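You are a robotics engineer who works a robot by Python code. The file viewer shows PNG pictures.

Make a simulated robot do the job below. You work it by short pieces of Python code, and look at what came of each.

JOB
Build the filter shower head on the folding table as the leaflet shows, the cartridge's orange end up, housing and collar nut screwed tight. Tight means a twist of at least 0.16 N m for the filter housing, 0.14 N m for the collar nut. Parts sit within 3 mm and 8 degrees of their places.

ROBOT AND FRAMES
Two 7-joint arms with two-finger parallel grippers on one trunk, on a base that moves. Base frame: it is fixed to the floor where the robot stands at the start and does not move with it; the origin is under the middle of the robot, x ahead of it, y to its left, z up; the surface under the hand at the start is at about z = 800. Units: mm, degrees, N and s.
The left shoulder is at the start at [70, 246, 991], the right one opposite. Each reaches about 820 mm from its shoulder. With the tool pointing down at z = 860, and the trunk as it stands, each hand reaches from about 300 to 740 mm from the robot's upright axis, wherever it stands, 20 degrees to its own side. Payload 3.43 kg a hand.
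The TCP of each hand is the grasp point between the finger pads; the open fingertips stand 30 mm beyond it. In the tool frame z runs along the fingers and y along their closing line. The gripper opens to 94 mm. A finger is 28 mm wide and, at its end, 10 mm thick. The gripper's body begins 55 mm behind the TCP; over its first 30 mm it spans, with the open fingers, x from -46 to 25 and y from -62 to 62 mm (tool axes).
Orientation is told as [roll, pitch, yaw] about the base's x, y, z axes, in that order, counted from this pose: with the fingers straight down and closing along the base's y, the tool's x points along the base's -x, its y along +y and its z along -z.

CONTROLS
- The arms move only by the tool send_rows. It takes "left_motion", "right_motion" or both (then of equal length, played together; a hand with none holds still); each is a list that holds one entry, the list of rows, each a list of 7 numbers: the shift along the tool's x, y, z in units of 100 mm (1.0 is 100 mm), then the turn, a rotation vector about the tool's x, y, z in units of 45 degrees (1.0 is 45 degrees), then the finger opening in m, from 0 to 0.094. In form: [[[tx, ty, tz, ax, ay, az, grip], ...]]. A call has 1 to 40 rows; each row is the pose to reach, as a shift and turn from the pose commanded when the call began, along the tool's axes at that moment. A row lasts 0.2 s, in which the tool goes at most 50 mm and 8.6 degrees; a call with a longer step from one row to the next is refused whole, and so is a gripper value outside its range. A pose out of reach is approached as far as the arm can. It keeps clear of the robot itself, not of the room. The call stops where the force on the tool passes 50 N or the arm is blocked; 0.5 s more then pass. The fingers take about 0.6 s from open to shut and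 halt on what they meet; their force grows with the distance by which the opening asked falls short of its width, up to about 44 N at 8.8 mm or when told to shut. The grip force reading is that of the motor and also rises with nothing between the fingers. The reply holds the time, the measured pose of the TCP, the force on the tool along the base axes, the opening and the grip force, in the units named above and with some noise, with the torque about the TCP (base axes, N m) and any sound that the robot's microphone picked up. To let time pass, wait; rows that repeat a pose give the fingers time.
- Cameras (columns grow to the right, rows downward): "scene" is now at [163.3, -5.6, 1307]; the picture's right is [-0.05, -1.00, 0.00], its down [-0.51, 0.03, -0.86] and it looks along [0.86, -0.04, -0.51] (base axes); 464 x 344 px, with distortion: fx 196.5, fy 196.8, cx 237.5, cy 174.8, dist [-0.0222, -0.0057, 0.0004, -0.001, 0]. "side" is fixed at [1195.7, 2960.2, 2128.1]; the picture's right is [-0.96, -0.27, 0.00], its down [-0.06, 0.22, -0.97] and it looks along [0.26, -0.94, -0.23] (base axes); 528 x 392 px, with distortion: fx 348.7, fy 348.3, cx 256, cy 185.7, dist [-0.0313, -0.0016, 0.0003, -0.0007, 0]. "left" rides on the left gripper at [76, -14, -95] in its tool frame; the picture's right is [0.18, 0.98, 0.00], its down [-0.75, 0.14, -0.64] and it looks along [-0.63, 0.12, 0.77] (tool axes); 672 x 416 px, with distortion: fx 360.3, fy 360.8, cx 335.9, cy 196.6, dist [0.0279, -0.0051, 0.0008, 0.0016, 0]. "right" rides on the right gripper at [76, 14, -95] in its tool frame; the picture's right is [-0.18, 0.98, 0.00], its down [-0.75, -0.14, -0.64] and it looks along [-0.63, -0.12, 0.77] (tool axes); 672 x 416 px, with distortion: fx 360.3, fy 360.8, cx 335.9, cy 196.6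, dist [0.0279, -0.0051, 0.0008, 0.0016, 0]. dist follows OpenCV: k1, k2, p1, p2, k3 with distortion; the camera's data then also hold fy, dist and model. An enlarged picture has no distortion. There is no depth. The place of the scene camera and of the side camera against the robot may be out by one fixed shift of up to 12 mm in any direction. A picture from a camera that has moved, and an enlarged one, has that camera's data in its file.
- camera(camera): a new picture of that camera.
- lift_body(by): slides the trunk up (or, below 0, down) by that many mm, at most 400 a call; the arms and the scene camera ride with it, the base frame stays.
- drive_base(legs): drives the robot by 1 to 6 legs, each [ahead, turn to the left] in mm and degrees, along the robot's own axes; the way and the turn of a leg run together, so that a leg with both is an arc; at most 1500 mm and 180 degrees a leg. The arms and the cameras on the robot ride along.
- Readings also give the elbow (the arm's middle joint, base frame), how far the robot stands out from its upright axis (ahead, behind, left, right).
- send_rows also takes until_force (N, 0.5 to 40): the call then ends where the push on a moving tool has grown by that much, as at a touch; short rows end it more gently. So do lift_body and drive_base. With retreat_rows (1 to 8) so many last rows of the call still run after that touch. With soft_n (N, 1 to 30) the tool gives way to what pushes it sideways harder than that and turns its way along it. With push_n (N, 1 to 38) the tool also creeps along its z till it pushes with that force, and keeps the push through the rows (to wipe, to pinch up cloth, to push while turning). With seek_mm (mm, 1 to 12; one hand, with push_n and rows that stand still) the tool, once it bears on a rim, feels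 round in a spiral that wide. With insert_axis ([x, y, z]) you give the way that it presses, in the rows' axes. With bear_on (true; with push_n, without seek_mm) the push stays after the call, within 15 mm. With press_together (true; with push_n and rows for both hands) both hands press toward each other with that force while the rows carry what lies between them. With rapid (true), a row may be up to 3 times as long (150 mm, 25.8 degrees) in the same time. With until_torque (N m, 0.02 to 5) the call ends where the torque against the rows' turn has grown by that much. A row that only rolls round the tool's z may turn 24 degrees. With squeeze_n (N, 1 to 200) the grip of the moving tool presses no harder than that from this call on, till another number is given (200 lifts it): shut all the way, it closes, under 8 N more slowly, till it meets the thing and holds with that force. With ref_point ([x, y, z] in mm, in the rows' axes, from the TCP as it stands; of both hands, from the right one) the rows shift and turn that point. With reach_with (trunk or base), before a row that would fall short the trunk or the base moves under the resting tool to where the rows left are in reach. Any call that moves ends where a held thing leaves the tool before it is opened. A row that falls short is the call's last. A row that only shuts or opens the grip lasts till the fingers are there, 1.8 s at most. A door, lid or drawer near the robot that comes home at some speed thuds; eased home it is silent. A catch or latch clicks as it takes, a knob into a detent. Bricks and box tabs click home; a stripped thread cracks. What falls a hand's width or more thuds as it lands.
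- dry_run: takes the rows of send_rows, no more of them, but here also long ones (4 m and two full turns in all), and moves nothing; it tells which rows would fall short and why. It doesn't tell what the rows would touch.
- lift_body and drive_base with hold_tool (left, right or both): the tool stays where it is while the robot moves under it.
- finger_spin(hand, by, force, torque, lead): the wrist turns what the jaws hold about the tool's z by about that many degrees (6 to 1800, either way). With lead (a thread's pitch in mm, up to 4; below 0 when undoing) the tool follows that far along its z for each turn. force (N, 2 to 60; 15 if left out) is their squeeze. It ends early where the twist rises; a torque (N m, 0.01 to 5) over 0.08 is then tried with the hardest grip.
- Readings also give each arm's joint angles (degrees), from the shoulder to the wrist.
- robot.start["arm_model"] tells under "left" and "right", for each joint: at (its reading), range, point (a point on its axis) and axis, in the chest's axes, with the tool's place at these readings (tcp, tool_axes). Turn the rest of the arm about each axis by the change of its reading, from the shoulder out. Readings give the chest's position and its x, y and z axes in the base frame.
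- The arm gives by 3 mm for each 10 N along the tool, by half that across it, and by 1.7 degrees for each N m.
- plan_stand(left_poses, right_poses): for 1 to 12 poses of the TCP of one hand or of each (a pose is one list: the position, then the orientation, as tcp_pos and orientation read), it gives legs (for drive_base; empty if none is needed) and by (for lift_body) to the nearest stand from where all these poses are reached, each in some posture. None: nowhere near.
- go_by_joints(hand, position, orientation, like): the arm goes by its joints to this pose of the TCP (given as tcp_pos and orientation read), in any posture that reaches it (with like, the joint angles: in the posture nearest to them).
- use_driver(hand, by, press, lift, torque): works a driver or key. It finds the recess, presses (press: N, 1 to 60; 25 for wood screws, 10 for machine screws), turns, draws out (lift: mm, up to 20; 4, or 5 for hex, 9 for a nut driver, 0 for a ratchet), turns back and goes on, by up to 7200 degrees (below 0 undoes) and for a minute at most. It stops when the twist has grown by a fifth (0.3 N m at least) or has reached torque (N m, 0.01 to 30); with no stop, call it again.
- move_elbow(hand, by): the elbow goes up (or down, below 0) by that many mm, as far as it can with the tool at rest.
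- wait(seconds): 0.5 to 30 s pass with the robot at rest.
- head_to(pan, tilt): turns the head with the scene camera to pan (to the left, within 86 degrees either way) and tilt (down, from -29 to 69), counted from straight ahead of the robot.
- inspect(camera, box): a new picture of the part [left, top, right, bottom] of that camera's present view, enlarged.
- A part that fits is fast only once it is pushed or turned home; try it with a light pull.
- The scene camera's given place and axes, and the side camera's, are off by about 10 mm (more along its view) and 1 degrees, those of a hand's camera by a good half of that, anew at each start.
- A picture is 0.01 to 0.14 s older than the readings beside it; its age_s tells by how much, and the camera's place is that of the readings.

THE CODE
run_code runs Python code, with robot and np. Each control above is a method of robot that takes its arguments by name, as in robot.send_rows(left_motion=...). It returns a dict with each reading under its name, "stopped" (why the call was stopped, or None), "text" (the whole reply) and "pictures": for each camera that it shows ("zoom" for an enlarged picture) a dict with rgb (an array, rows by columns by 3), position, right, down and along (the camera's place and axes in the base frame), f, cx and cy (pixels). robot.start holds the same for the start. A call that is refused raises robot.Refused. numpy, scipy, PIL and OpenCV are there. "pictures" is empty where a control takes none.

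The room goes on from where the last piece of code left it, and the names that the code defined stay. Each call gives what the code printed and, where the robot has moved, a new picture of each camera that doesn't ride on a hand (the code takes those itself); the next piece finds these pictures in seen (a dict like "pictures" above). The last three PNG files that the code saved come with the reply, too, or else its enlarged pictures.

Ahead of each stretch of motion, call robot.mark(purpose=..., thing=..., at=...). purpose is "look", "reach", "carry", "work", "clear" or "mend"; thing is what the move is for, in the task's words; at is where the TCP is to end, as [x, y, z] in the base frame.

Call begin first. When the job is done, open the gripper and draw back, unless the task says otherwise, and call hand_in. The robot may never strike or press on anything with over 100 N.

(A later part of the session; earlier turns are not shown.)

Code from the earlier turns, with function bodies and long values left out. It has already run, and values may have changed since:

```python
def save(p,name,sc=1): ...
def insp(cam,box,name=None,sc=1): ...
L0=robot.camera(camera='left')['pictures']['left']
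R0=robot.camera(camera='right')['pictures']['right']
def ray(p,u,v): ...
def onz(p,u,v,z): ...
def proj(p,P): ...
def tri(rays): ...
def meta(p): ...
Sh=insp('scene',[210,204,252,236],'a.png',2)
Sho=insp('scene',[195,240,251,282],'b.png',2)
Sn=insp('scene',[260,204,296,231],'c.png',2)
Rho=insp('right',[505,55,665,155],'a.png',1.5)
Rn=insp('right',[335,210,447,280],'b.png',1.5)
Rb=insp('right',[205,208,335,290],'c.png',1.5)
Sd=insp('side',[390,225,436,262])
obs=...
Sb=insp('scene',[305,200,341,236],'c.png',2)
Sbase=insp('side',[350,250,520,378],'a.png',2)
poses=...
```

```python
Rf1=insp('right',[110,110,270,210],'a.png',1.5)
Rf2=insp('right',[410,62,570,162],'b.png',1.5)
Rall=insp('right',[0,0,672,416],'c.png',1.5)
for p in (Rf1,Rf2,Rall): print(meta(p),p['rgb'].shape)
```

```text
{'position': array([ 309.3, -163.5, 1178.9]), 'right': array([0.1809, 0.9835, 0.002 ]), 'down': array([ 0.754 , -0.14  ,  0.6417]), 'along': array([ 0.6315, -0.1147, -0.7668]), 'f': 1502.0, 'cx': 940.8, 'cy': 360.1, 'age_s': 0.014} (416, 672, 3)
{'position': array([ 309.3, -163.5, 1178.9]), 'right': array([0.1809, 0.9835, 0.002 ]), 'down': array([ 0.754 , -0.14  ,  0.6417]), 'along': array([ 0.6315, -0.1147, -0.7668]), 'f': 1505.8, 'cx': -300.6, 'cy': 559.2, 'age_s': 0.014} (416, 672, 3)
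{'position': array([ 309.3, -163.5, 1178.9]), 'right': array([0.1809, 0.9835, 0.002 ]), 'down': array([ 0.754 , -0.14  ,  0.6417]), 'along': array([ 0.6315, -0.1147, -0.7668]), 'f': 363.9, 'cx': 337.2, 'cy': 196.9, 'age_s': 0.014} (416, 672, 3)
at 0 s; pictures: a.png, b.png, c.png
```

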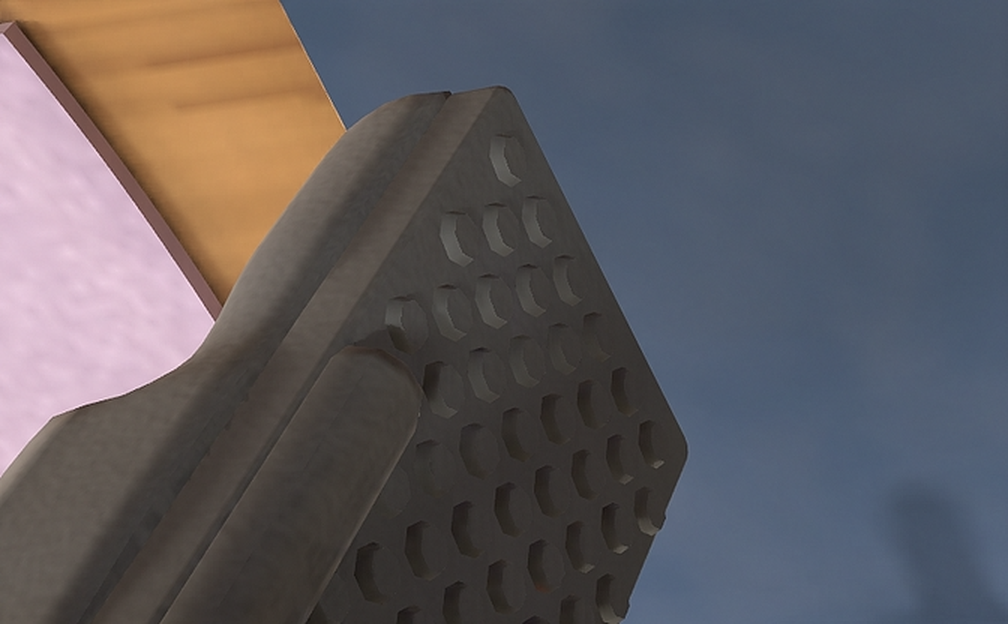

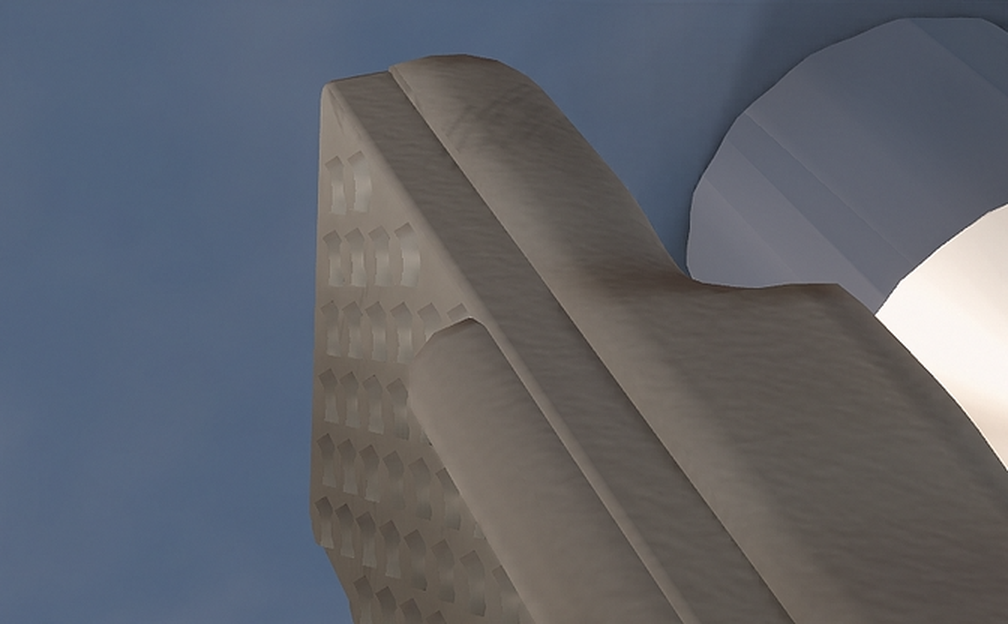

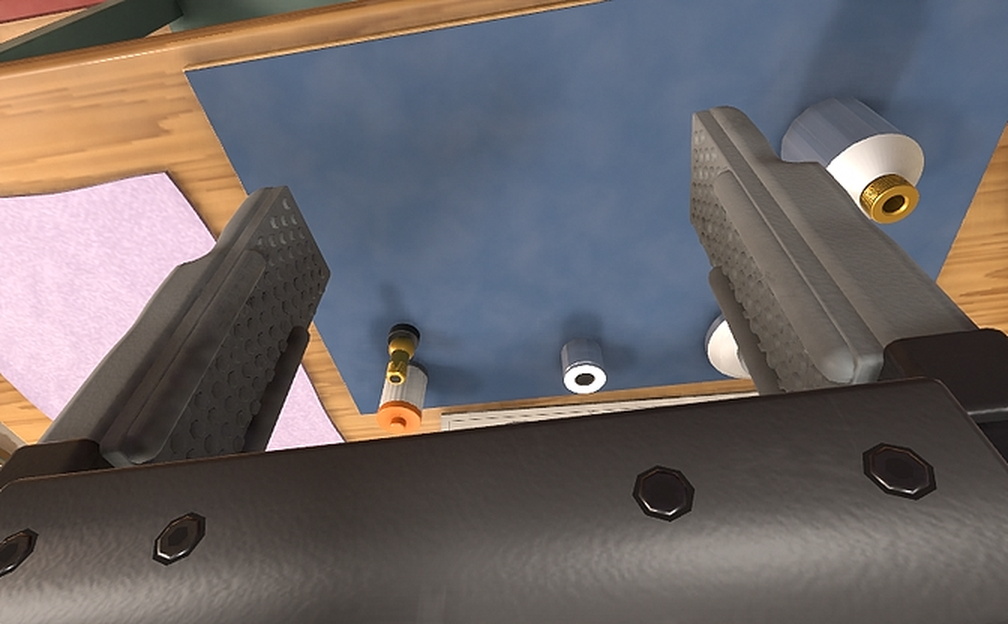

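```python
Sr=insp('scene',[300,175,412,259],'a.png',2)
Sl=insp('scene',[78,180,166,246],'b.png',2)
Sdl=insp('side',[418,222,454,258],'c.png',2)
for p in (Sr,Sl,Sdl): print(meta(p),p['rgb'].shape)
```

```text
{'position': array([ 163.3,   -5.6, 1307. ]), 'right': array([-0.0489, -0.9988,  0.    ]), 'down': array([-0.5126,  0.0251, -0.8583]), 'along': array([ 0.8573, -0.042 , -0.5132]), 'f': 776.2, 'cx': -247.6, 'cy': 2.7, 'age_s': 0.019} (348, 464, 3)
{'position': array([ 163.3,   -5.6, 1307. ]), 'right': array([-0.0489, -0.9988,  0.    ]), 'down': array([-0.5126,  0.0251, -0.8583]), 'along': array([ 0.8573, -0.042 , -0.5132]), 'f': 1002.5, 'cx': 829.5, 'cy': -24.3, 'age_s': 0.019} (348, 464, 3)
{'position': array([1195.7, 2960.2, 2128.1]), 'right': array([-0.9632, -0.2688,  0.    ]), 'down': array([-0.0615,  0.2204, -0.9735]), 'along': array([ 0.2617, -0.9376, -0.2289]), 'f': 3733.7, 'cx': -1685.4, 'cy': -391.9, 'age_s': 0.025} (393, 528, 3)
at 0 s; pictures: a.png, b.png, c.png
```

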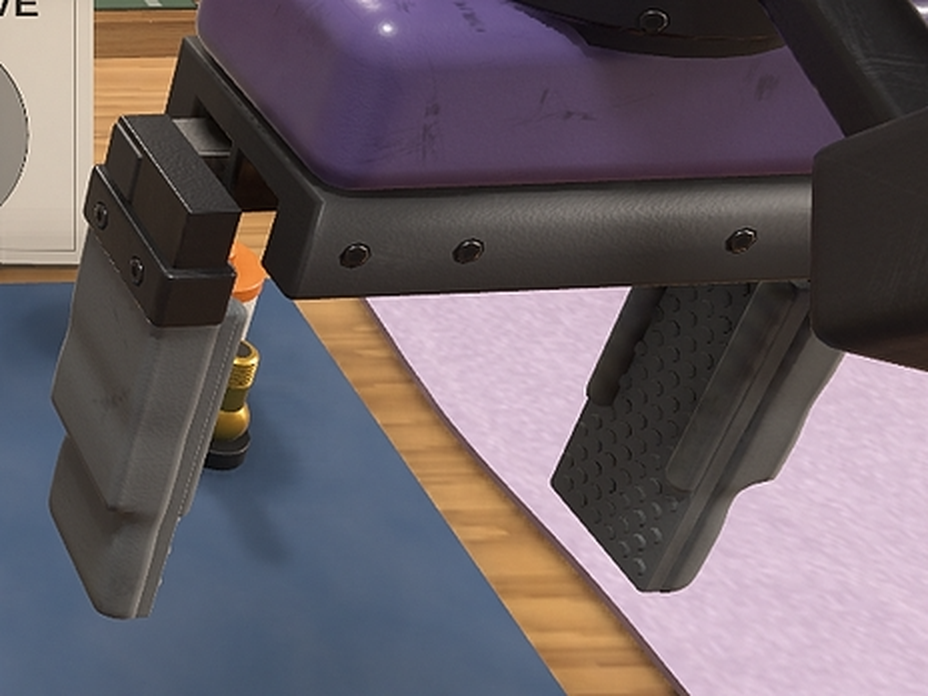

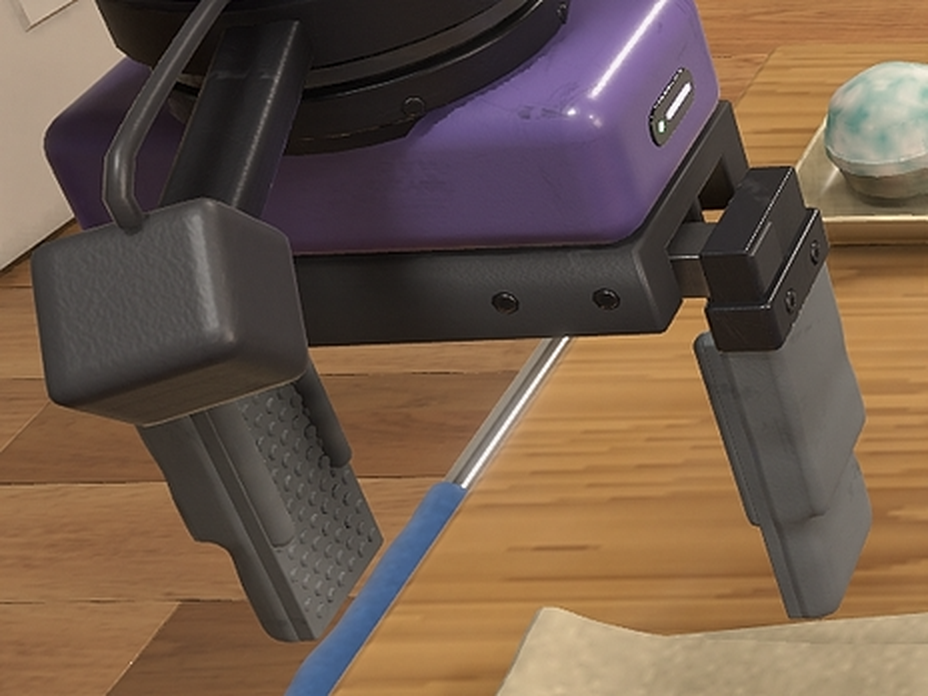

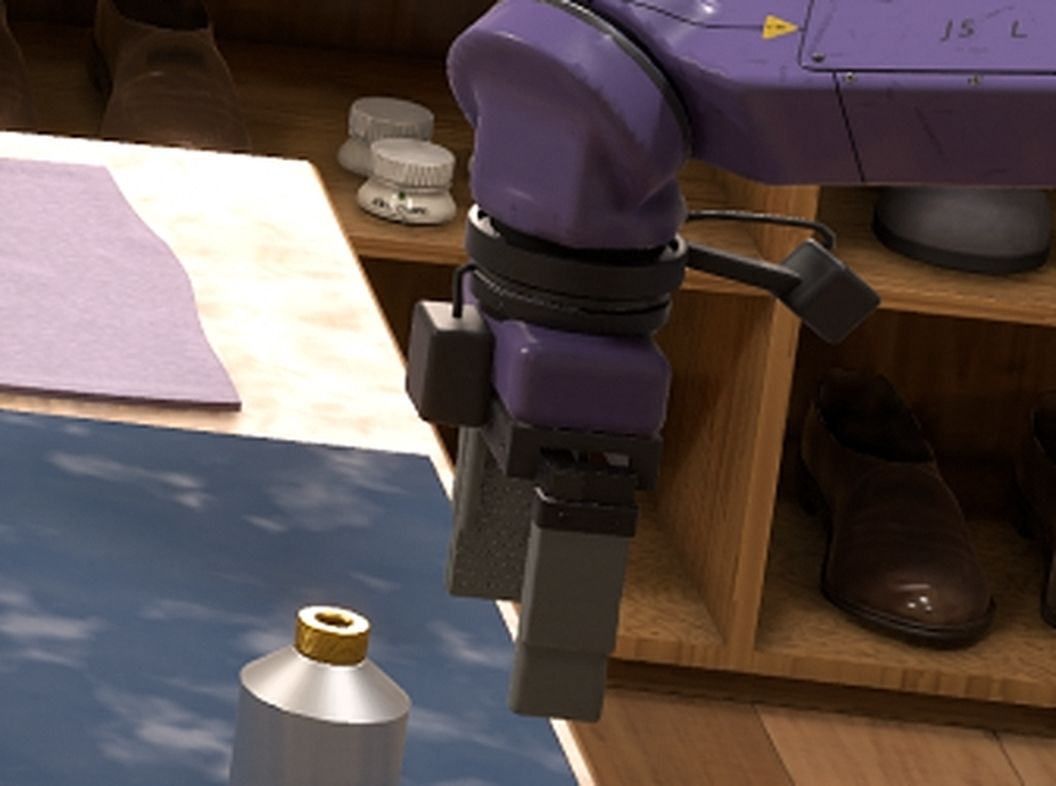

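```python
Lf1=insp('left',[110,72,270,172],'a.png',1.5)
Lf2=insp('left',[390,120,550,220],'b.png',1.5)
Sdm=insp('side',[386,228,450,276],'c.png',2)
for p in (Lf1,Lf2,Sdm): print(meta(p),p['rgb'].shape)
```

```text
{'position': array([ 419.7,  201.1, 1098.4]), 'right': array([-1.856e-01,  9.826e-01,  5.000e-04]), 'down': array([0.7543, 0.1422, 0.641 ]), 'along': array([ 0.6297,  0.1193, -0.7675]), 'f': 1504.6, 'cx': 941.6, 'cy': 518.2, 'age_s': 0.044} (416, 672, 3)
{'position': array([ 419.7,  201.1, 1098.4]), 'right': array([-1.856e-01,  9.826e-01,  5.000e-04]), 'down': array([0.7543, 0.1422, 0.641 ]), 'along': array([ 0.6297,  0.1193, -0.7675]), 'f': 1503.3, 'cx': -218.2, 'cy': 318.5, 'age_s': 0.044} (416, 672, 3)
{'position': array([1195.7, 2960.2, 2128.1]), 'right': array([-0.9632, -0.2688,  0.    ]), 'down': array([-0.0615,  0.2204, -0.9735]), 'along': array([ 0.2617, -0.9376, -0.2289]), 'f': 2795.2, 'cx': -1048.3, 'cy': -341.3, 'age_s': 0.025} (393, 528, 3)
at 0 s; pictures: a.png, b.png, c.png
```

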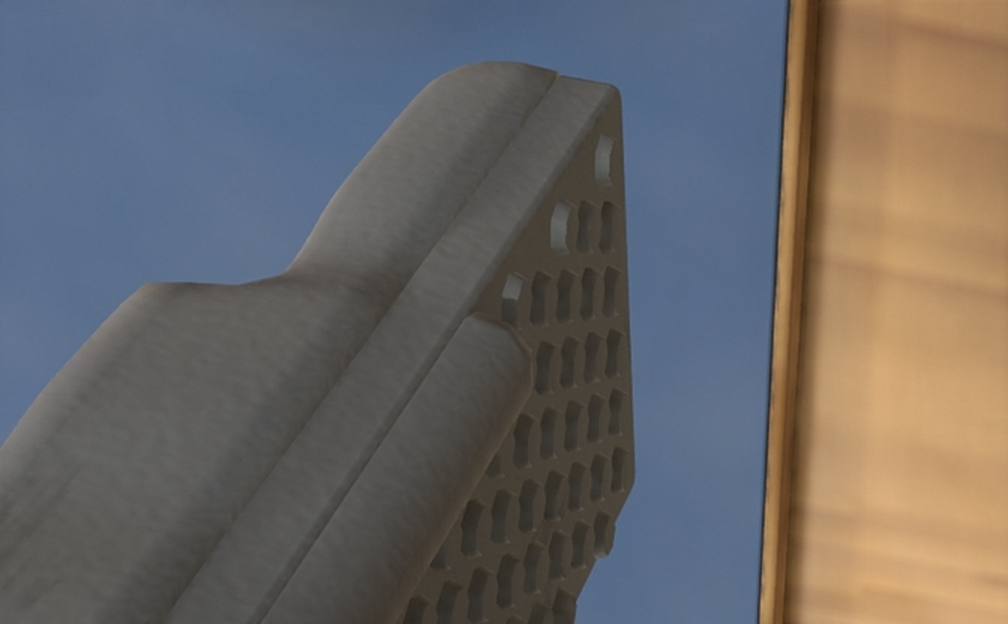

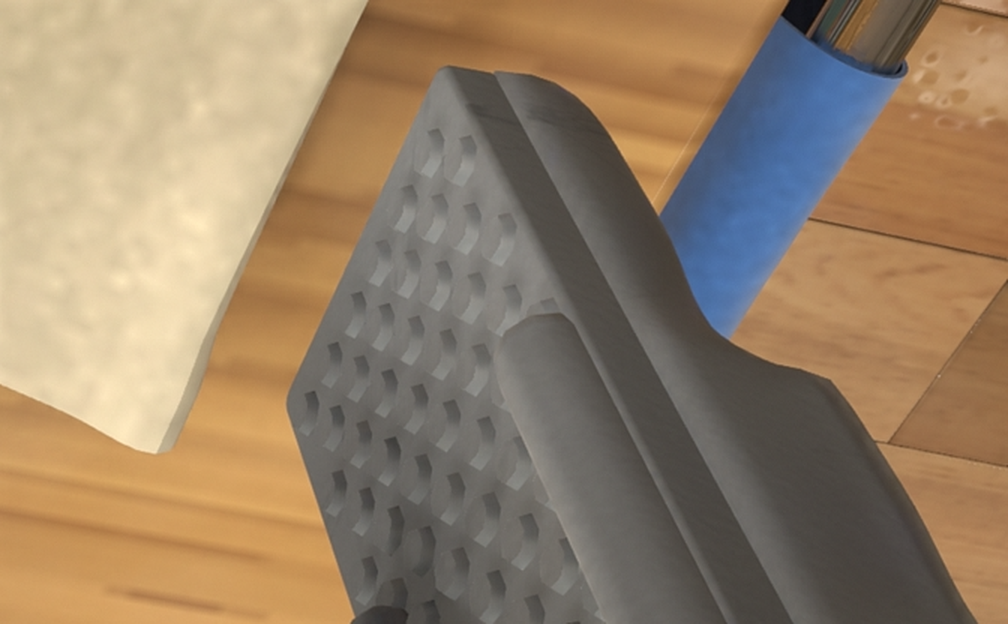

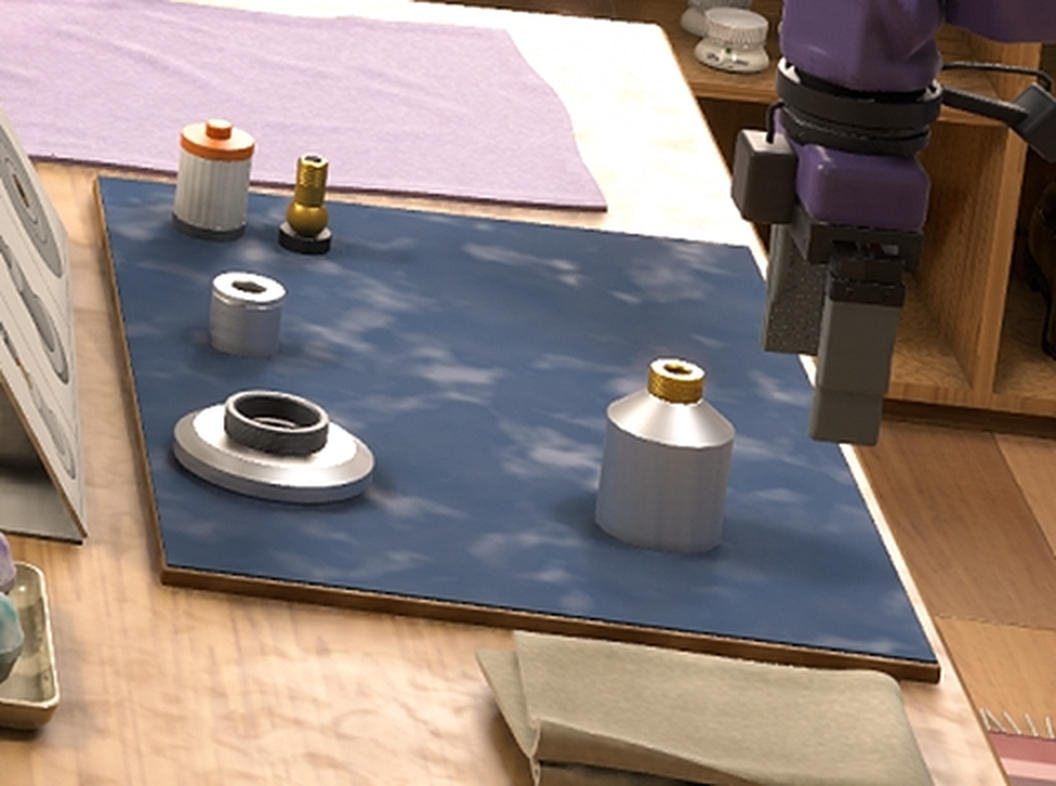

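```python
Sm1=insp('scene',[158,205,318,325],'a.png',2)
Sm2=insp('scene',[370,285,426,327],'b.png',2)
Sm3=insp('scene',[50,280,130,340],'c.png',2)
```

```text
at 0 s; pictures: a.png, b.png, c.png
```

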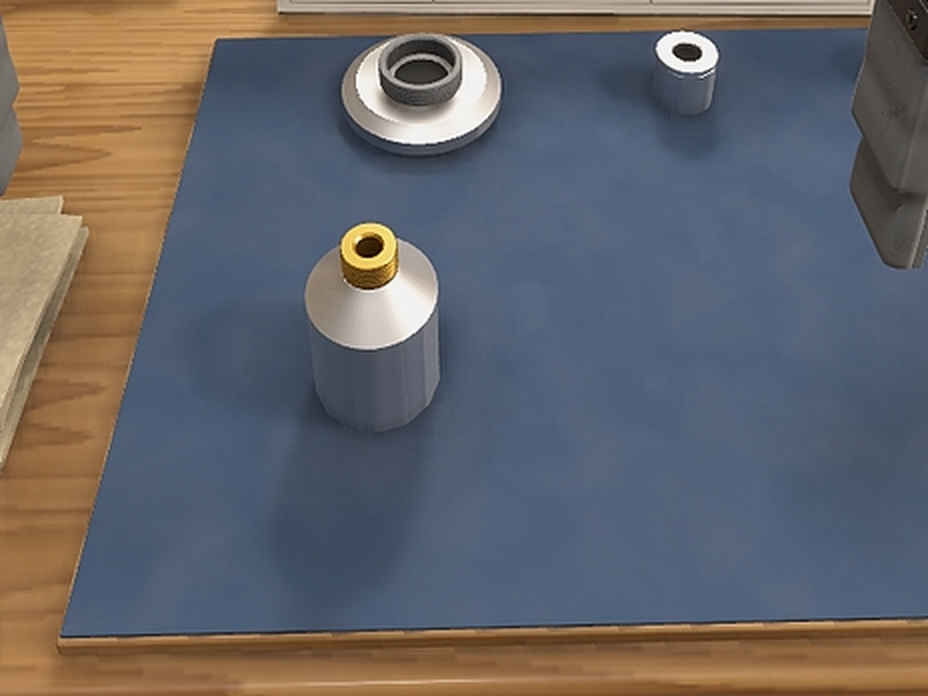

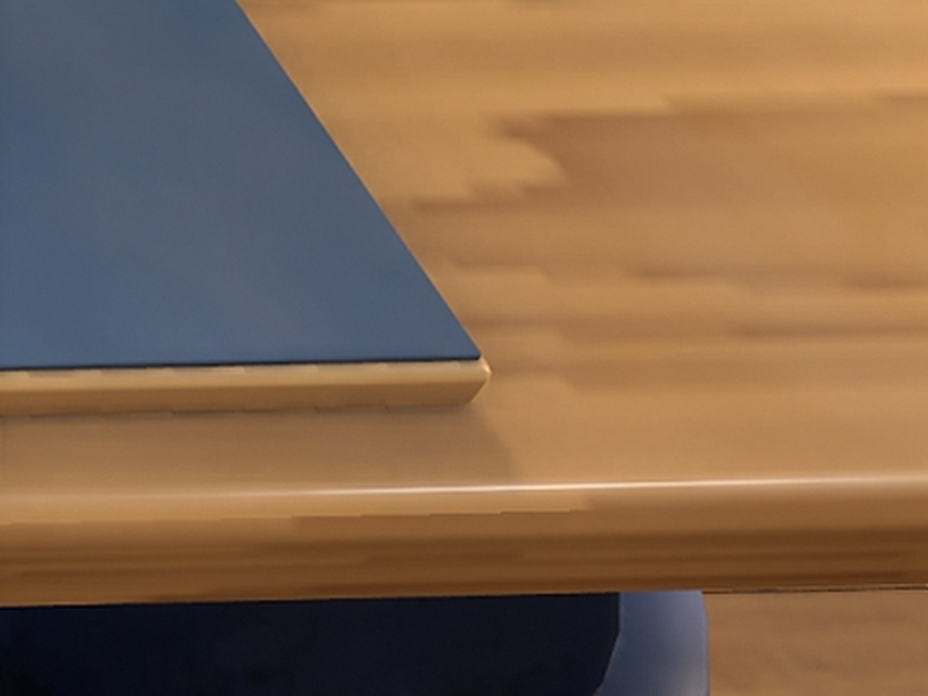

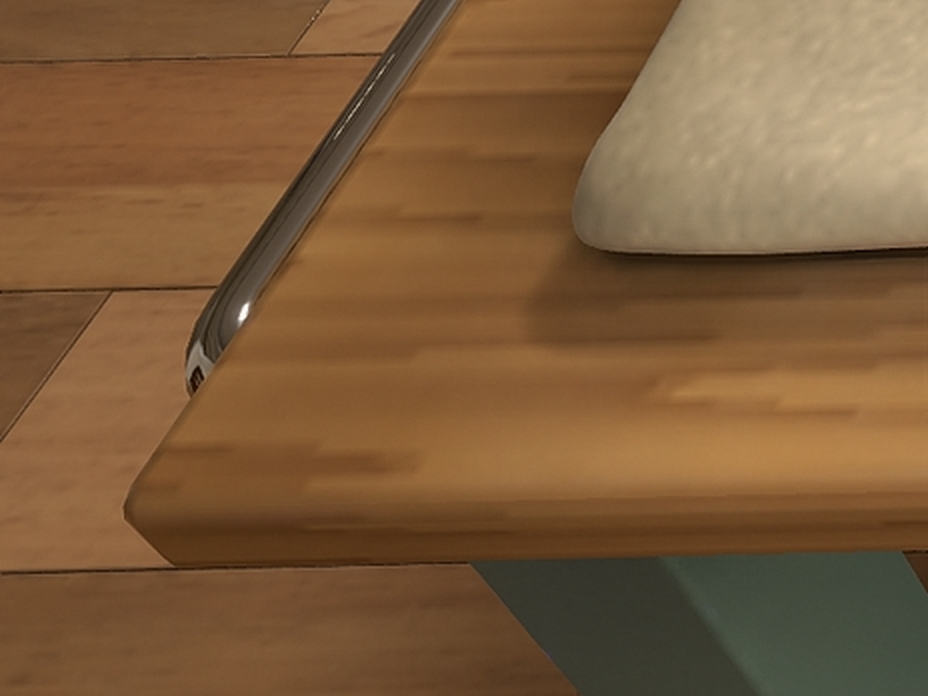

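```python
from scipy.spatial.transform import Rotation as Rot
from scipy.optimize import least_squares
np.set_printoptions(precision=2,suppress=True,linewidth=160)
r=robot.camera(camera='right'); print(r['text']); print([k for k in r])
R_0=np.diag([-1.,1,-1])
def Rtool(o): return Rot.from_euler('xyz',o,degrees=True).as_matrix()@R_0
def camR(p): 
    M=np.stack([p['right'],p['down'],p['along']],1); U,_,V=np.linalg.svd(M); return U@V
st=robot.start
for h,p in (('left',L0),('right',R0)):
    Rt=Rtool(st[h+'_orientation']); print(h,Rt.T@(p['position']-np.array(st[h+'_tcp_pos']))); print(np.array2string(Rt.T@camR(p),precision=4))
```

```text
taken
['stopped', 'text', 'taken', 'pictures']
left [ 77.4  -15.13 -94.83]
[[ 0.1856 -0.7543 -0.6298]
 [ 0.9826  0.1433  0.118 ]
 [ 0.0012 -0.6407  0.7678]]
right [ 75.48  14.5  -93.87]
[[-0.1827 -0.7537 -0.6313]
 [ 0.9832 -0.1402 -0.1171]
 [-0.0002 -0.642   0.7667]]
at 0 s; pictures: none, as the robot has not moved
```

```python
def nomcam(h):
    s=1 if h=='right' else -1
    a=np.radians(10.6);t=np.radians(39.9)
    right=np.array([-s*np.sin(a),np.cos(a),0]); along=np.array([-np.sin(t)*np.cos(a),-s*np.sin(t)*np.sin(a),np.cos(t)]); down=np.cross(along,right)
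    return np.stack([right,down,along],1),np.array([76,14.2*s,-95.])
def toolpose(p,h):
    Rn,pn=nomcam(h); Rt=camR(p)@Rn.T
    return Rt,np.array(p['position'])-Rt@pn
TP0={'left':toolpose(L0,'left'),'right':toolpose(R0,'right')}
print(TP0)
def corr(p,c):
    q=dict(p); R=camR(p); R2=R@Rot.from_rotvec(np.radians(c[:3])).as_matrix()
    q['right'],q['down'],q['along']=R2.T; q['position']=np.array(p['position'])+R@c[3:6]; return q
O=[] # cam,pic,u,v,point,sigma
def add(cam,p,sc,u,v,pt,sig=1.5): O.append((cam,meta(p),(u+.5)/sc-.5,(v+.5)/sc-.5,pt,sig))
# world points
add('scene',Sho,2,439,137,'hous');add('right',Rho,1.5,582,503,'hous');add('side',Sd,2,831,541,'hous',1)
add('scene',Sn,2,451,259,'nut');add('right',Rn,1.5,481,375,'nut');add('side',Sd,2,273,435,'nut',1)
add('right',Rb,1.5,450,334,'ball');add('side',Sd,2,356,269,'ball',1);add('scene',Sb,2,602,350,'ball',2)
add('right',Rb,1.5,460,580,'cart');add('side',Sd,2,234,222,'cart',1)
add('scene',Sh,2,455,256,'head');add('side',Sd,2,309,596,'head',1)
add('scene',Sm1,2,216,39,'mFL',1);add('side',Sdm,2,166,565,'mFL',1);add('left',L0,1.5,342,374,'mFL',1)
add('scene',Sm1,2,61,635,'mNL',1);add('side',Sdm,2,937,662,'mNL',1)
add('scene',Sm2,2,482,356,'mNR');add('right',Rall,1.5,187,72,'mNR',1);add('side',Sd,2,922,382,'mNR',1)
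add('right',Rb,1.5,276,514,'mFR');add('side',Sd,2,78,293,'mFR',1)
# tool points: (kind, toolpose, sx, sy, opening)
tr,tl=TP0['right'],TP0['left']
add('right',Rf1,1.5,507,84,('tip',tr,1,-1,94),3);add('right',Rf1,1.5,690,450,('tip',tr,-1,-1,94),3)
add('right',Rf2,1.5,321,83,('tip',tr,1,1,94),3);add('right',Rf2,1.5,310,532,('tip',tr,-1,1,94),4)
add('left',Lf1,1.5,620,84,('tip',tl,1,-1,94),3);add('left',Lf1,1.5,636,481,('tip',tl,-1,-1,94),4)
add('left',Lf2,1.5,441,64,('tip',tl,1,1,94),3);add('left',Lf2,1.5,285,405,('tip',tl,-1,1,94),3)
add('scene',Sr,2,640,592,('tip',tr,1,-1,94),1.5);add('scene',Sr,2,550,484,('tip',tr,-1,-1,94),1.5)
add('scene',Sl,2,318,642,('tip',tl,1,1,94),1.5);add('scene',Sl,2,384,541,('tip',tl,-1,1,94),1.5)
add('scene',Sr,2,149,617,('tip',tr,1,1,94),1.5);add('scene',Sl,2,788,618,('tip',tl,1,-1,94),1.5)
add('side',Sdl,2,450,595,('tip',tl,-1,-1,94),1.5)
for (u,v,k,s) in ((12,552,1,-1),(179,538,0,-1),(664,493,0,1),(899,471,1,1)): add('right',Rall,1.5,u,v,('scr',tr,k,s),1.5)
for (u,v,k,s) in ((130,440,1,-1),(320,458,0,-1),(725,504,0,1),(875,522,1,1)): add('left',L0,1.5,u,v,('scr',tl,k,s),1.5)
for (u,v,k,s) in ((355,255,1,1),(469,251,0,1),(741,240,0,-1)): add('scene',Sr,2,u,v,('scr',tr,k,s),1)
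for (u,v,k,s) in ((505,302,0,-1),(606,299,1,-1)): add('scene',Sl,2,u,v,('scr',tl,k,s),1)
W0={'hous':[495,20,910],'nut':[670,-165,850],'ball':[640,-315,865],'cart':[690,-330,875],'head':[680,-10,840],'mFL':[750,120,810],'mNL':[340,120,810],'mNR':[340,-400,810],'mFR':[750,-400,810]}
cams=['scene','side','left','right']
def BA(verbose=True):
    global CAL,W,TPAR
    names=list(W0)
    def unpack(x):
        C={c:x[6*i:6*i+6] for i,c in enumerate(cams)}; t=x[24:31]
        return C,t,{n:x[31+3*i:34+3*i] for i,n in enumerate(names)}
    def pt(s,t,Wp):
        if isinstance(s,str): return Wp[s]
        Rt,p=s[1]
        if s[0]=='tip': q=[s[2]*(14+t[0]),s[3]*(s[4]/2+t[1]),30+t[2]]
        else: q=[t[3],s[3]*t[5+s[2]],t[4]]
        return p+Rt@np.array(q)
    def res(x):
        C,t,Wp=unpack(x); out=[]
        for cam,p,u,v,s,sig in O: out+=list((proj(corr(p,C[cam]),pt(s,t,Wp))[0]-[u,v])/sig)
        for c in cams:
            k=1 if c in('scene','side') else .55
            out+=list(C[c][:3]/(0.8*k))+list(C[c][3:]/(9*k))
        out+=list(t[:3]/np.array([.5,.5,.3]))
        zs=np.array([Wp[n][2] for n in ('mFL','mNL','mNR','mFR')]); out+=list((zs-zs.mean())/.2)
        return np.array(out)
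    x0=np.concatenate([np.zeros(24),[0,0,0,22,-60,20,35]]+[np.array(W0[n],float) for n in names])
    s=least_squares(res,x0,loss='soft_l1',f_scale=2)
    CAL,TPAR,W=unpack(s.x)
    sd=np.sqrt(np.diag(np.linalg.inv(s.jac.T@s.jac))); Cs,ts,Ws=unpack(sd)
    if verbose:
        for c in cams: print(c,CAL[c],Cs[c])
        print(TPAR,ts)
        for n in names: print(n,W[n],Ws[n])
        rr=res(s.x)[:2*len(O)].reshape(-1,2); print('rms',np.sqrt((rr**2).mean()))
        for o,e in zip(O,rr):
            if np.abs(e).max()>1.8: print(o[0],o[4] if isinstance(o[4],str) else (o[4][0],o[4][2:]),e)
BA()
```

```text
{'left': (array([[-1., -0., -0.],
       [-0.,  1.,  0.],
       [ 0.,  0., -1.]]), array([ 495.61,  215.46, 1003.35])), 'right': (array([[-1., -0.,  0.],
       [-0.,  1.,  0.],
       [-0.,  0., -1.]]), array([ 385.42, -177.29, 1083.93]))}
scene [ 0.99 -0.32  0.35 -4.84 -2.95 19.66] [0.16 0.1  0.06 0.73 1.06 0.53]
side [-0.73  0.21  0.    9.68 14.28 -6.73] [0.1  0.11 0.14 6.75 6.25 7.79]
left [ 0.1  -0.02 -0.33  1.48  2.02  1.35] [0.19 0.12 0.13 0.25 0.5  0.59]
right [ 0.32 -0.38 -0.12  4.29  2.76 11.35] [0.15 0.09 0.08 0.19 0.43 0.55]
[ -0.24   0.67  -0.03  23.85 -64.03  21.6   39.3 ] [0.12 0.18 0.3  0.36 0.51 0.13 0.2 ]
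hous [514.24  25.54 899.96] [0.73 0.46 0.96]
nut [ 692.47 -160.31  845.26] [1.25 0.62 1.27]
ball [ 641.25 -316.78  864.78] [1.31 0.97 1.33]
cart [ 691.37 -329.05  876.02] [1.43 1.04 1.32]
head [697.19   1.32 842.48] [1.2  0.64 1.27]
mFL [763.03 137.45 810.22] [1.38 1.01 1.22]
mNL [409.57 148.01 810.25] [0.79 0.9  1.21]
mNR [ 392.56 -386.7   810.25] [0.94 1.12 1.23]
mFR [ 745.06 -397.02  810.26] [1.63 1.3  1.23]
rms 0.44097723610852624
at 0 s; pictures: none, as the robot has not moved
```

```python
def C(cam,p): return corr(meta(p),CAL[cam])
def px(sc,u,v): return (u+.5)/sc-.5,(v+.5)/sc-.5
def axdist(cam,p,sc,u,v,c):
    o,d=ray(C(cam,p),*px(sc,u,v)); d2=d[:2]/np.linalg.norm(d[:2]); w=np.array(c[:2])-o[:2]
    t=(w@d2)/np.linalg.norm(d[:2]); return round(float(abs(d2[0]*w[1]-d2[1]*w[0])),2), round(float((o+d*t)[2]),1)
def oncyl(cam,p,sc,u,v,c,r,far=False):
    o,d=ray(C(cam,p),*px(sc,u,v)); w=o[:2]-np.array(c[:2]); a=d[:2]@d[:2]; b=w@d[:2]; q=w@w-r*r
    t=(-b+(1 if far else -1)*np.sqrt(b*b-a*q))/a; return round(float((o+d*t)[2]),1)
h=W['head']
print('head outer',axdist('scene',Sh,2,152,370,h),axdist('scene',Sh,2,762,360,h))
print('head flat',axdist('scene',Sh,2,207,330,h),axdist('scene',Sh,2,705,320,h))
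print('neck out',axdist('scene',Sh,2,294,265,h),axdist('scene',Sh,2,616,260,h),'in',axdist('scene',Sh,2,326,258,h),axdist('scene',Sh,2,584,255,h))
print('z: bottom',oncyl('scene',Sh,2,457,615,h,50),'rim',oncyl('scene',Sh,2,457,571,h,50),'flat',oncyl('scene',Sh,2,457,500,h,40.5),'neckfoot',oncyl('scene',Sh,2,457,428,h,25.5),'ledge',oncyl('scene',Sh,2,457,227,h,20.5,True))
h=W['hous']
print('hous',axdist('scene',Sho,2,256,285,h),axdist('scene',Sho,2,638,260,h),'neck',axdist('scene',Sho,2,356,145,h),axdist('scene',Sho,2,523,135,h),'hole',axdist('scene',Sho,2,402,142,h),axdist('scene',Sho,2,477,138,h),'chamf',axdist('scene',Sho,2,393,138,h))
print('z',oncyl('scene',Sho,2,460,673,h,31),oncyl('scene',Sho,2,450,435,h,31),oncyl('scene',Sho,2,442,265,h,13))
h=W['nut']
print('nut',axdist('right',Rn,1.5,357,385,h),axdist('right',Rn,1.5,604,365,h),axdist('right',Rn,1.5,342,220,h),axdist('right',Rn,1.5,573,200,h),'hole',axdist('right',Rn,1.5,423,380,h),axdist('right',Rn,1.5,537,370,h),oncyl('right',Rn,1.5,455,132,h,18.5))
h=W['ball']
print('stem',axdist('right',Rb,1.5,404,315,h),axdist('right',Rb,1.5,502,325,h),axdist('right',Rb,1.5,425,220,h),axdist('right',Rb,1.5,519,230,h),'ball',axdist('right',Rb,1.5,417,175,h),axdist('right',Rb,1.5,546,190,h),'holder',axdist('right',Rb,1.5,413,130,h),axdist('right',Rb,1.5,572,145,h))
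h=W['cart']
print('cart',axdist('right',Rb,1.5,355,520,h),axdist('right',Rb,1.5,582,545,h),'body',axdist('right',Rb,1.5,385,400,h),axdist('right',Rb,1.5,596,420,h),'foot',axdist('right',Rb,1.5,614,320,h),'nub',axdist('right',Rb,1.5,420,570,h),axdist('right',Rb,1.5,502,580,h))
print('z',oncyl('right',Rb,1.5,475,475,h,20),oncyl('right',Rb,1.5,480,443,h,20))
for nm,(u,v) in dict(BL=(410.5,415),BR=(621,413)).items(): print(nm,onz(C('scene',st['pictures']['scene']),*px(2,u,v),800))
Sl2=insp('side',[360,205,460,285])
print('leaflet TL',tri([ray(C('scene',st['pictures']['scene']),*px(2,411,262)),ray(C('side',Sl2),90,108)]))
print('leaflet TR',tri([ray(C('scene',st['pictures']['scene']),*px(2,622,262)),ray(C('side',Sl2),95,48)]))
print('table corner',onz(C('scene',Sm3),*px(2,126,510),800), onz(C('scene',Sm2),*px(2,900,485),800))
cs=C('side',Sbase)
print('leg foot',onz(cs,*px(2,510,732),0),onz(cs,*px(2,470,728),0))
for z in (50,100,150,200,250): print(z,onz(cs,*px(2,573,490),z),onz(cs,*px(2,610,582),z),onz(cs,*px(2,582,433),z),onz(cs,*px(2,620,510),z))
```

```text
head outer (48.95, 825.2) (48.61, 821.7)
head flat (39.83, 831.7) (39.45, 829.3)
neck out (25.52, 842.8) (25.34, 841.0) in (20.44, 843.6) (20.28, 841.9)
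z: bottom 815.5 rim 824.7 flat 829.7 neckfoot 830.0 ledge 830.1
hous (29.81, 874.6) (29.45, 870.0) neck (12.67, 900.9) (12.52, 898.9) hole (5.77, 899.9) (5.55, 899.0) chamf (7.07, 901.1)
z 814.2 872.8 887.5
nut (18.83, 845.0) (18.13, 846.9) (18.53, 810.3) (17.97, 812.3) hole (8.88, 844.9) (8.21, 845.7) 811.7
stem (7.79, 862.7) (8.35, 861.0) (7.95, 840.9) (8.11, 839.1) ball (11.04, 830.9) (11.42, 828.7) holder (13.54, 820.5) (14.5, 816.7)
cart (19.94, 867.4) (20.06, 865.4) body (19.56, 840.0) (19.15, 836.8) foot (19.66, 811.9) nub (7.11, 875.2) (7.18, 874.7)
z 868.6 861.6
BL [800.   102.43 800.  ]
BR [ 781.53 -316.46  800.  ]
leaflet TL (array([ 945.74,   87.63, 1075.19]), [10.404393490477116, 10.404393490477005])
leaflet TR (array([ 916.79, -321.5 , 1064.1 ]), [1.1273383821706733, 1.1273383821704774])
table corner [400.02 394.51 800.  ] [ 376.64 -444.63  800.  ]
leg foot [421.36 359.19   0.  ] [471.94 365.86   0.  ]
50 [ 238.67 -140.11   50.  ] [237.51  71.38  50.  ] [ 189.77 -299.67   50.  ] [ 181.1 -107.6   50. ]
100 [261.55 -64.9  100.  ] [260.41 141.46 100.  ] [ 213.83 -220.61  100.  ] [205.36 -33.18 100.  ]
150 [284.42  10.31 150.  ] [283.32 211.55 150.  ] [ 237.88 -141.54  150.  ] [229.63  41.24 150.  ]
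200 [307.3   85.52 200.  ] [306.22 281.64 200.  ] [261.94 -62.47 200.  ] [253.9  115.66 200.  ]
250 [330.17 160.72 250.  ] [329.12 351.73 250.  ] [286.   16.6 250. ] [278.17 190.08 250.  ]
at 0 s; pictures: 038_zoom.png
```

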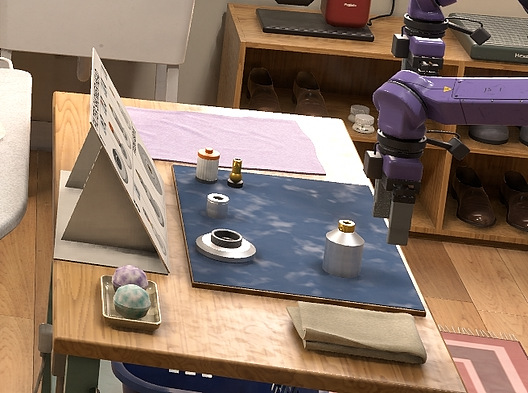

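```python
def show(r,h='right'):
    print('t',r['clock'],'stop',r['stopped'],'pos',r[h+'_tcp_pos'],'ori',r[h+'_orientation'],'F',r[h+'_wrist_force'],'T',r[h+'_torque'],'open',r[h+'_opening'],'grip',r[h+'_finger_force'],'q',r[h+'_joint angles'])
robot.mark(purpose='reach',thing='cartridge',at=[691,-329,862])
r=robot.drive_base(legs=[[70,20]]); print(r['text']); last=r
R1=robot.camera(camera='right')['pictures']['right']; save(R1,'a.png',1.5)
print(toolpose(R1,'right'))
for n in W: print(n,(proj(C('right',R1),W[n])+.5)*1.5-.5)
```

```text
clock: 1.9
left_tcp_pos: [462.0, 384.1, 1003.8]
left_orientation: [0.0, -0.1, 20.0]
left_wrist_force: [0.0, 0.5, -1.0]
left_torque: [-0.01, -0.02, -0.04]
left_opening: 93.9
left_finger_force: 0.1
left_joint angles: [159.6, 22.0, 24.9, 93.6, -1.1, -92.1, 52.5]
left_elbow: [130.4, 398.4, 1236.6]
right_tcp_pos: [492.2, -22.1, 1084.5]
right_orientation: [0.1, 0.0, 20.1]
right_wrist_force: [-0.9, 0.4, 0.0]
right_torque: [-0.06, -0.04, 0.02]
right_opening: 93.9
right_finger_force: 0.0
right_joint angles: [169.5, 36.0, 44.0, 105.7, 4.2, -113.0, 81.5]
right_elbow: [334.0, -317.0, 1227.0]
trunk travel left (down, up): [-571.0, 269.0]
robot x, y, heading: [71.8, 13.2, 20.0]
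stands out: [558.0, 272.0, 417.0, 478.0]
chest position: [69.2, 12.7, 995.8]
chest axes: [[0.9397, 0.342, -0.0005], [-0.342, 0.9397, -0.0005], [0.0003, 0.0006, 1.0]]
head pan, tilt: [-2.8, 30.9]
(array([[-0.94, -0.34,  0.  ],
       [-0.34,  0.94, -0.  ],
       [-0.  , -0.  , -1.  ]]), array([ 492.94,  -22.93, 1084.17]))
hous [[588.43  97.24]]
nut [[278.13 265.34]]
ball [[  0.62 185.13]]
cart [[  0.18 257.26]]
head [[490.03 295.52]]
mFL [[624.29 345.7 ]]
mNL [[ 853.52 -129.12]]
mNR [[-343.14 -449.78]]
mFR [[ -4.8 251.6]]
at 2 s; pictures: scene, side, a.png
```

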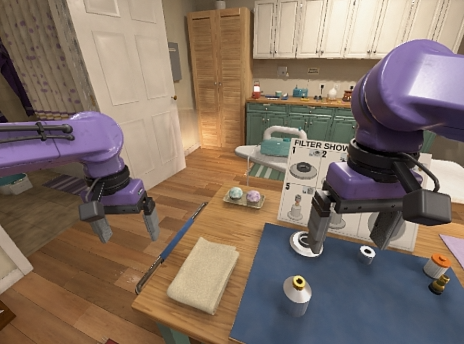

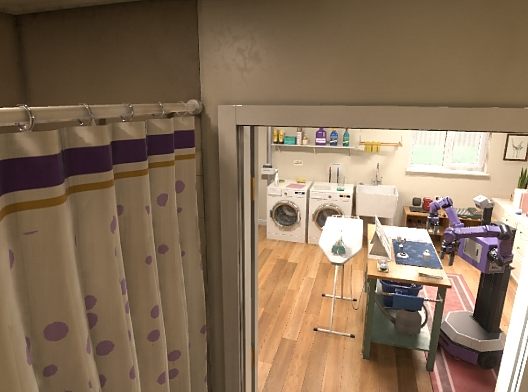

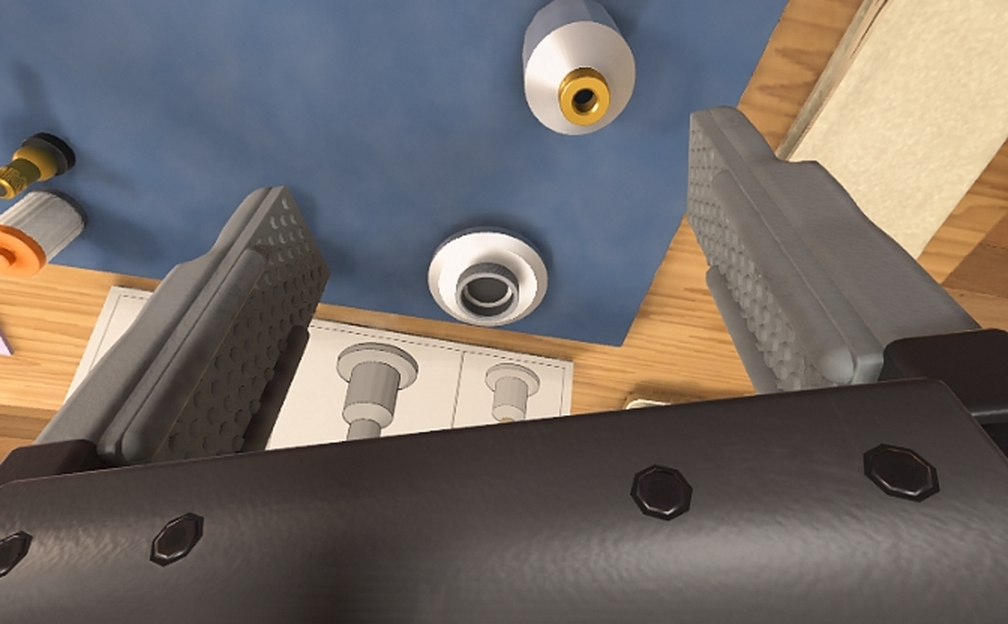

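```python
def zoomat(cam,P,w,name=None,sc=None):
    p=robot.camera(camera=cam)['pictures'][cam]; u,v=proj(C(cam,p),P)[0]
    H,Wd=p['rgb'].shape[:2]; hh=w*H/Wd
    u=np.clip(u,w/2,Wd-w/2); v=np.clip(v,hh/2,H-hh/2)
    z=insp(cam,[u-w/2,v-hh/2,u+w/2,v+hh/2],name,sc or (1.5 if cam in('left','right') else 2))
    return z
R1h=zoomat('right',W['head']-[0,0,12],120,'a.png'); R1o=zoomat('right',W['hous']-[0,0,20],150,'b.png'); S1c=zoomat('scene',(W['cart']+W['ball'])/2-[0,0,25],62,'c.png')
for p in (R1,R1h,R1o,S1c,seen['scene']): print(p['position'],p['along'])
print((proj(C('right',R1h),W['head'])+.5)*1.5-.5,(proj(C('right',R1o),W['hous'])+.5)*1.5-.5,(proj(C('scene',S1c),[W['cart'],W['ball']])+.5)*2-.5)
```

```text
[ 416.6  -35.7 1179.1] [ 0.63  0.11 -0.77]
[ 416.6  -35.7 1179.1] [ 0.63  0.11 -0.77]
[ 416.6  -35.7 1179.1] [ 0.63  0.11 -0.77]
[ 224.3   63.1 1307. ] [ 0.82  0.25 -0.51]
[ 224.3   63.1 1307. ] [ 0.82  0.25 -0.51]
[[500.32 365.03]] [[525.82 372.06]] [[562.95 140.62]
 [612.48 395.1 ]]
at 2 s; pictures: a.png, b.png, c.png
```

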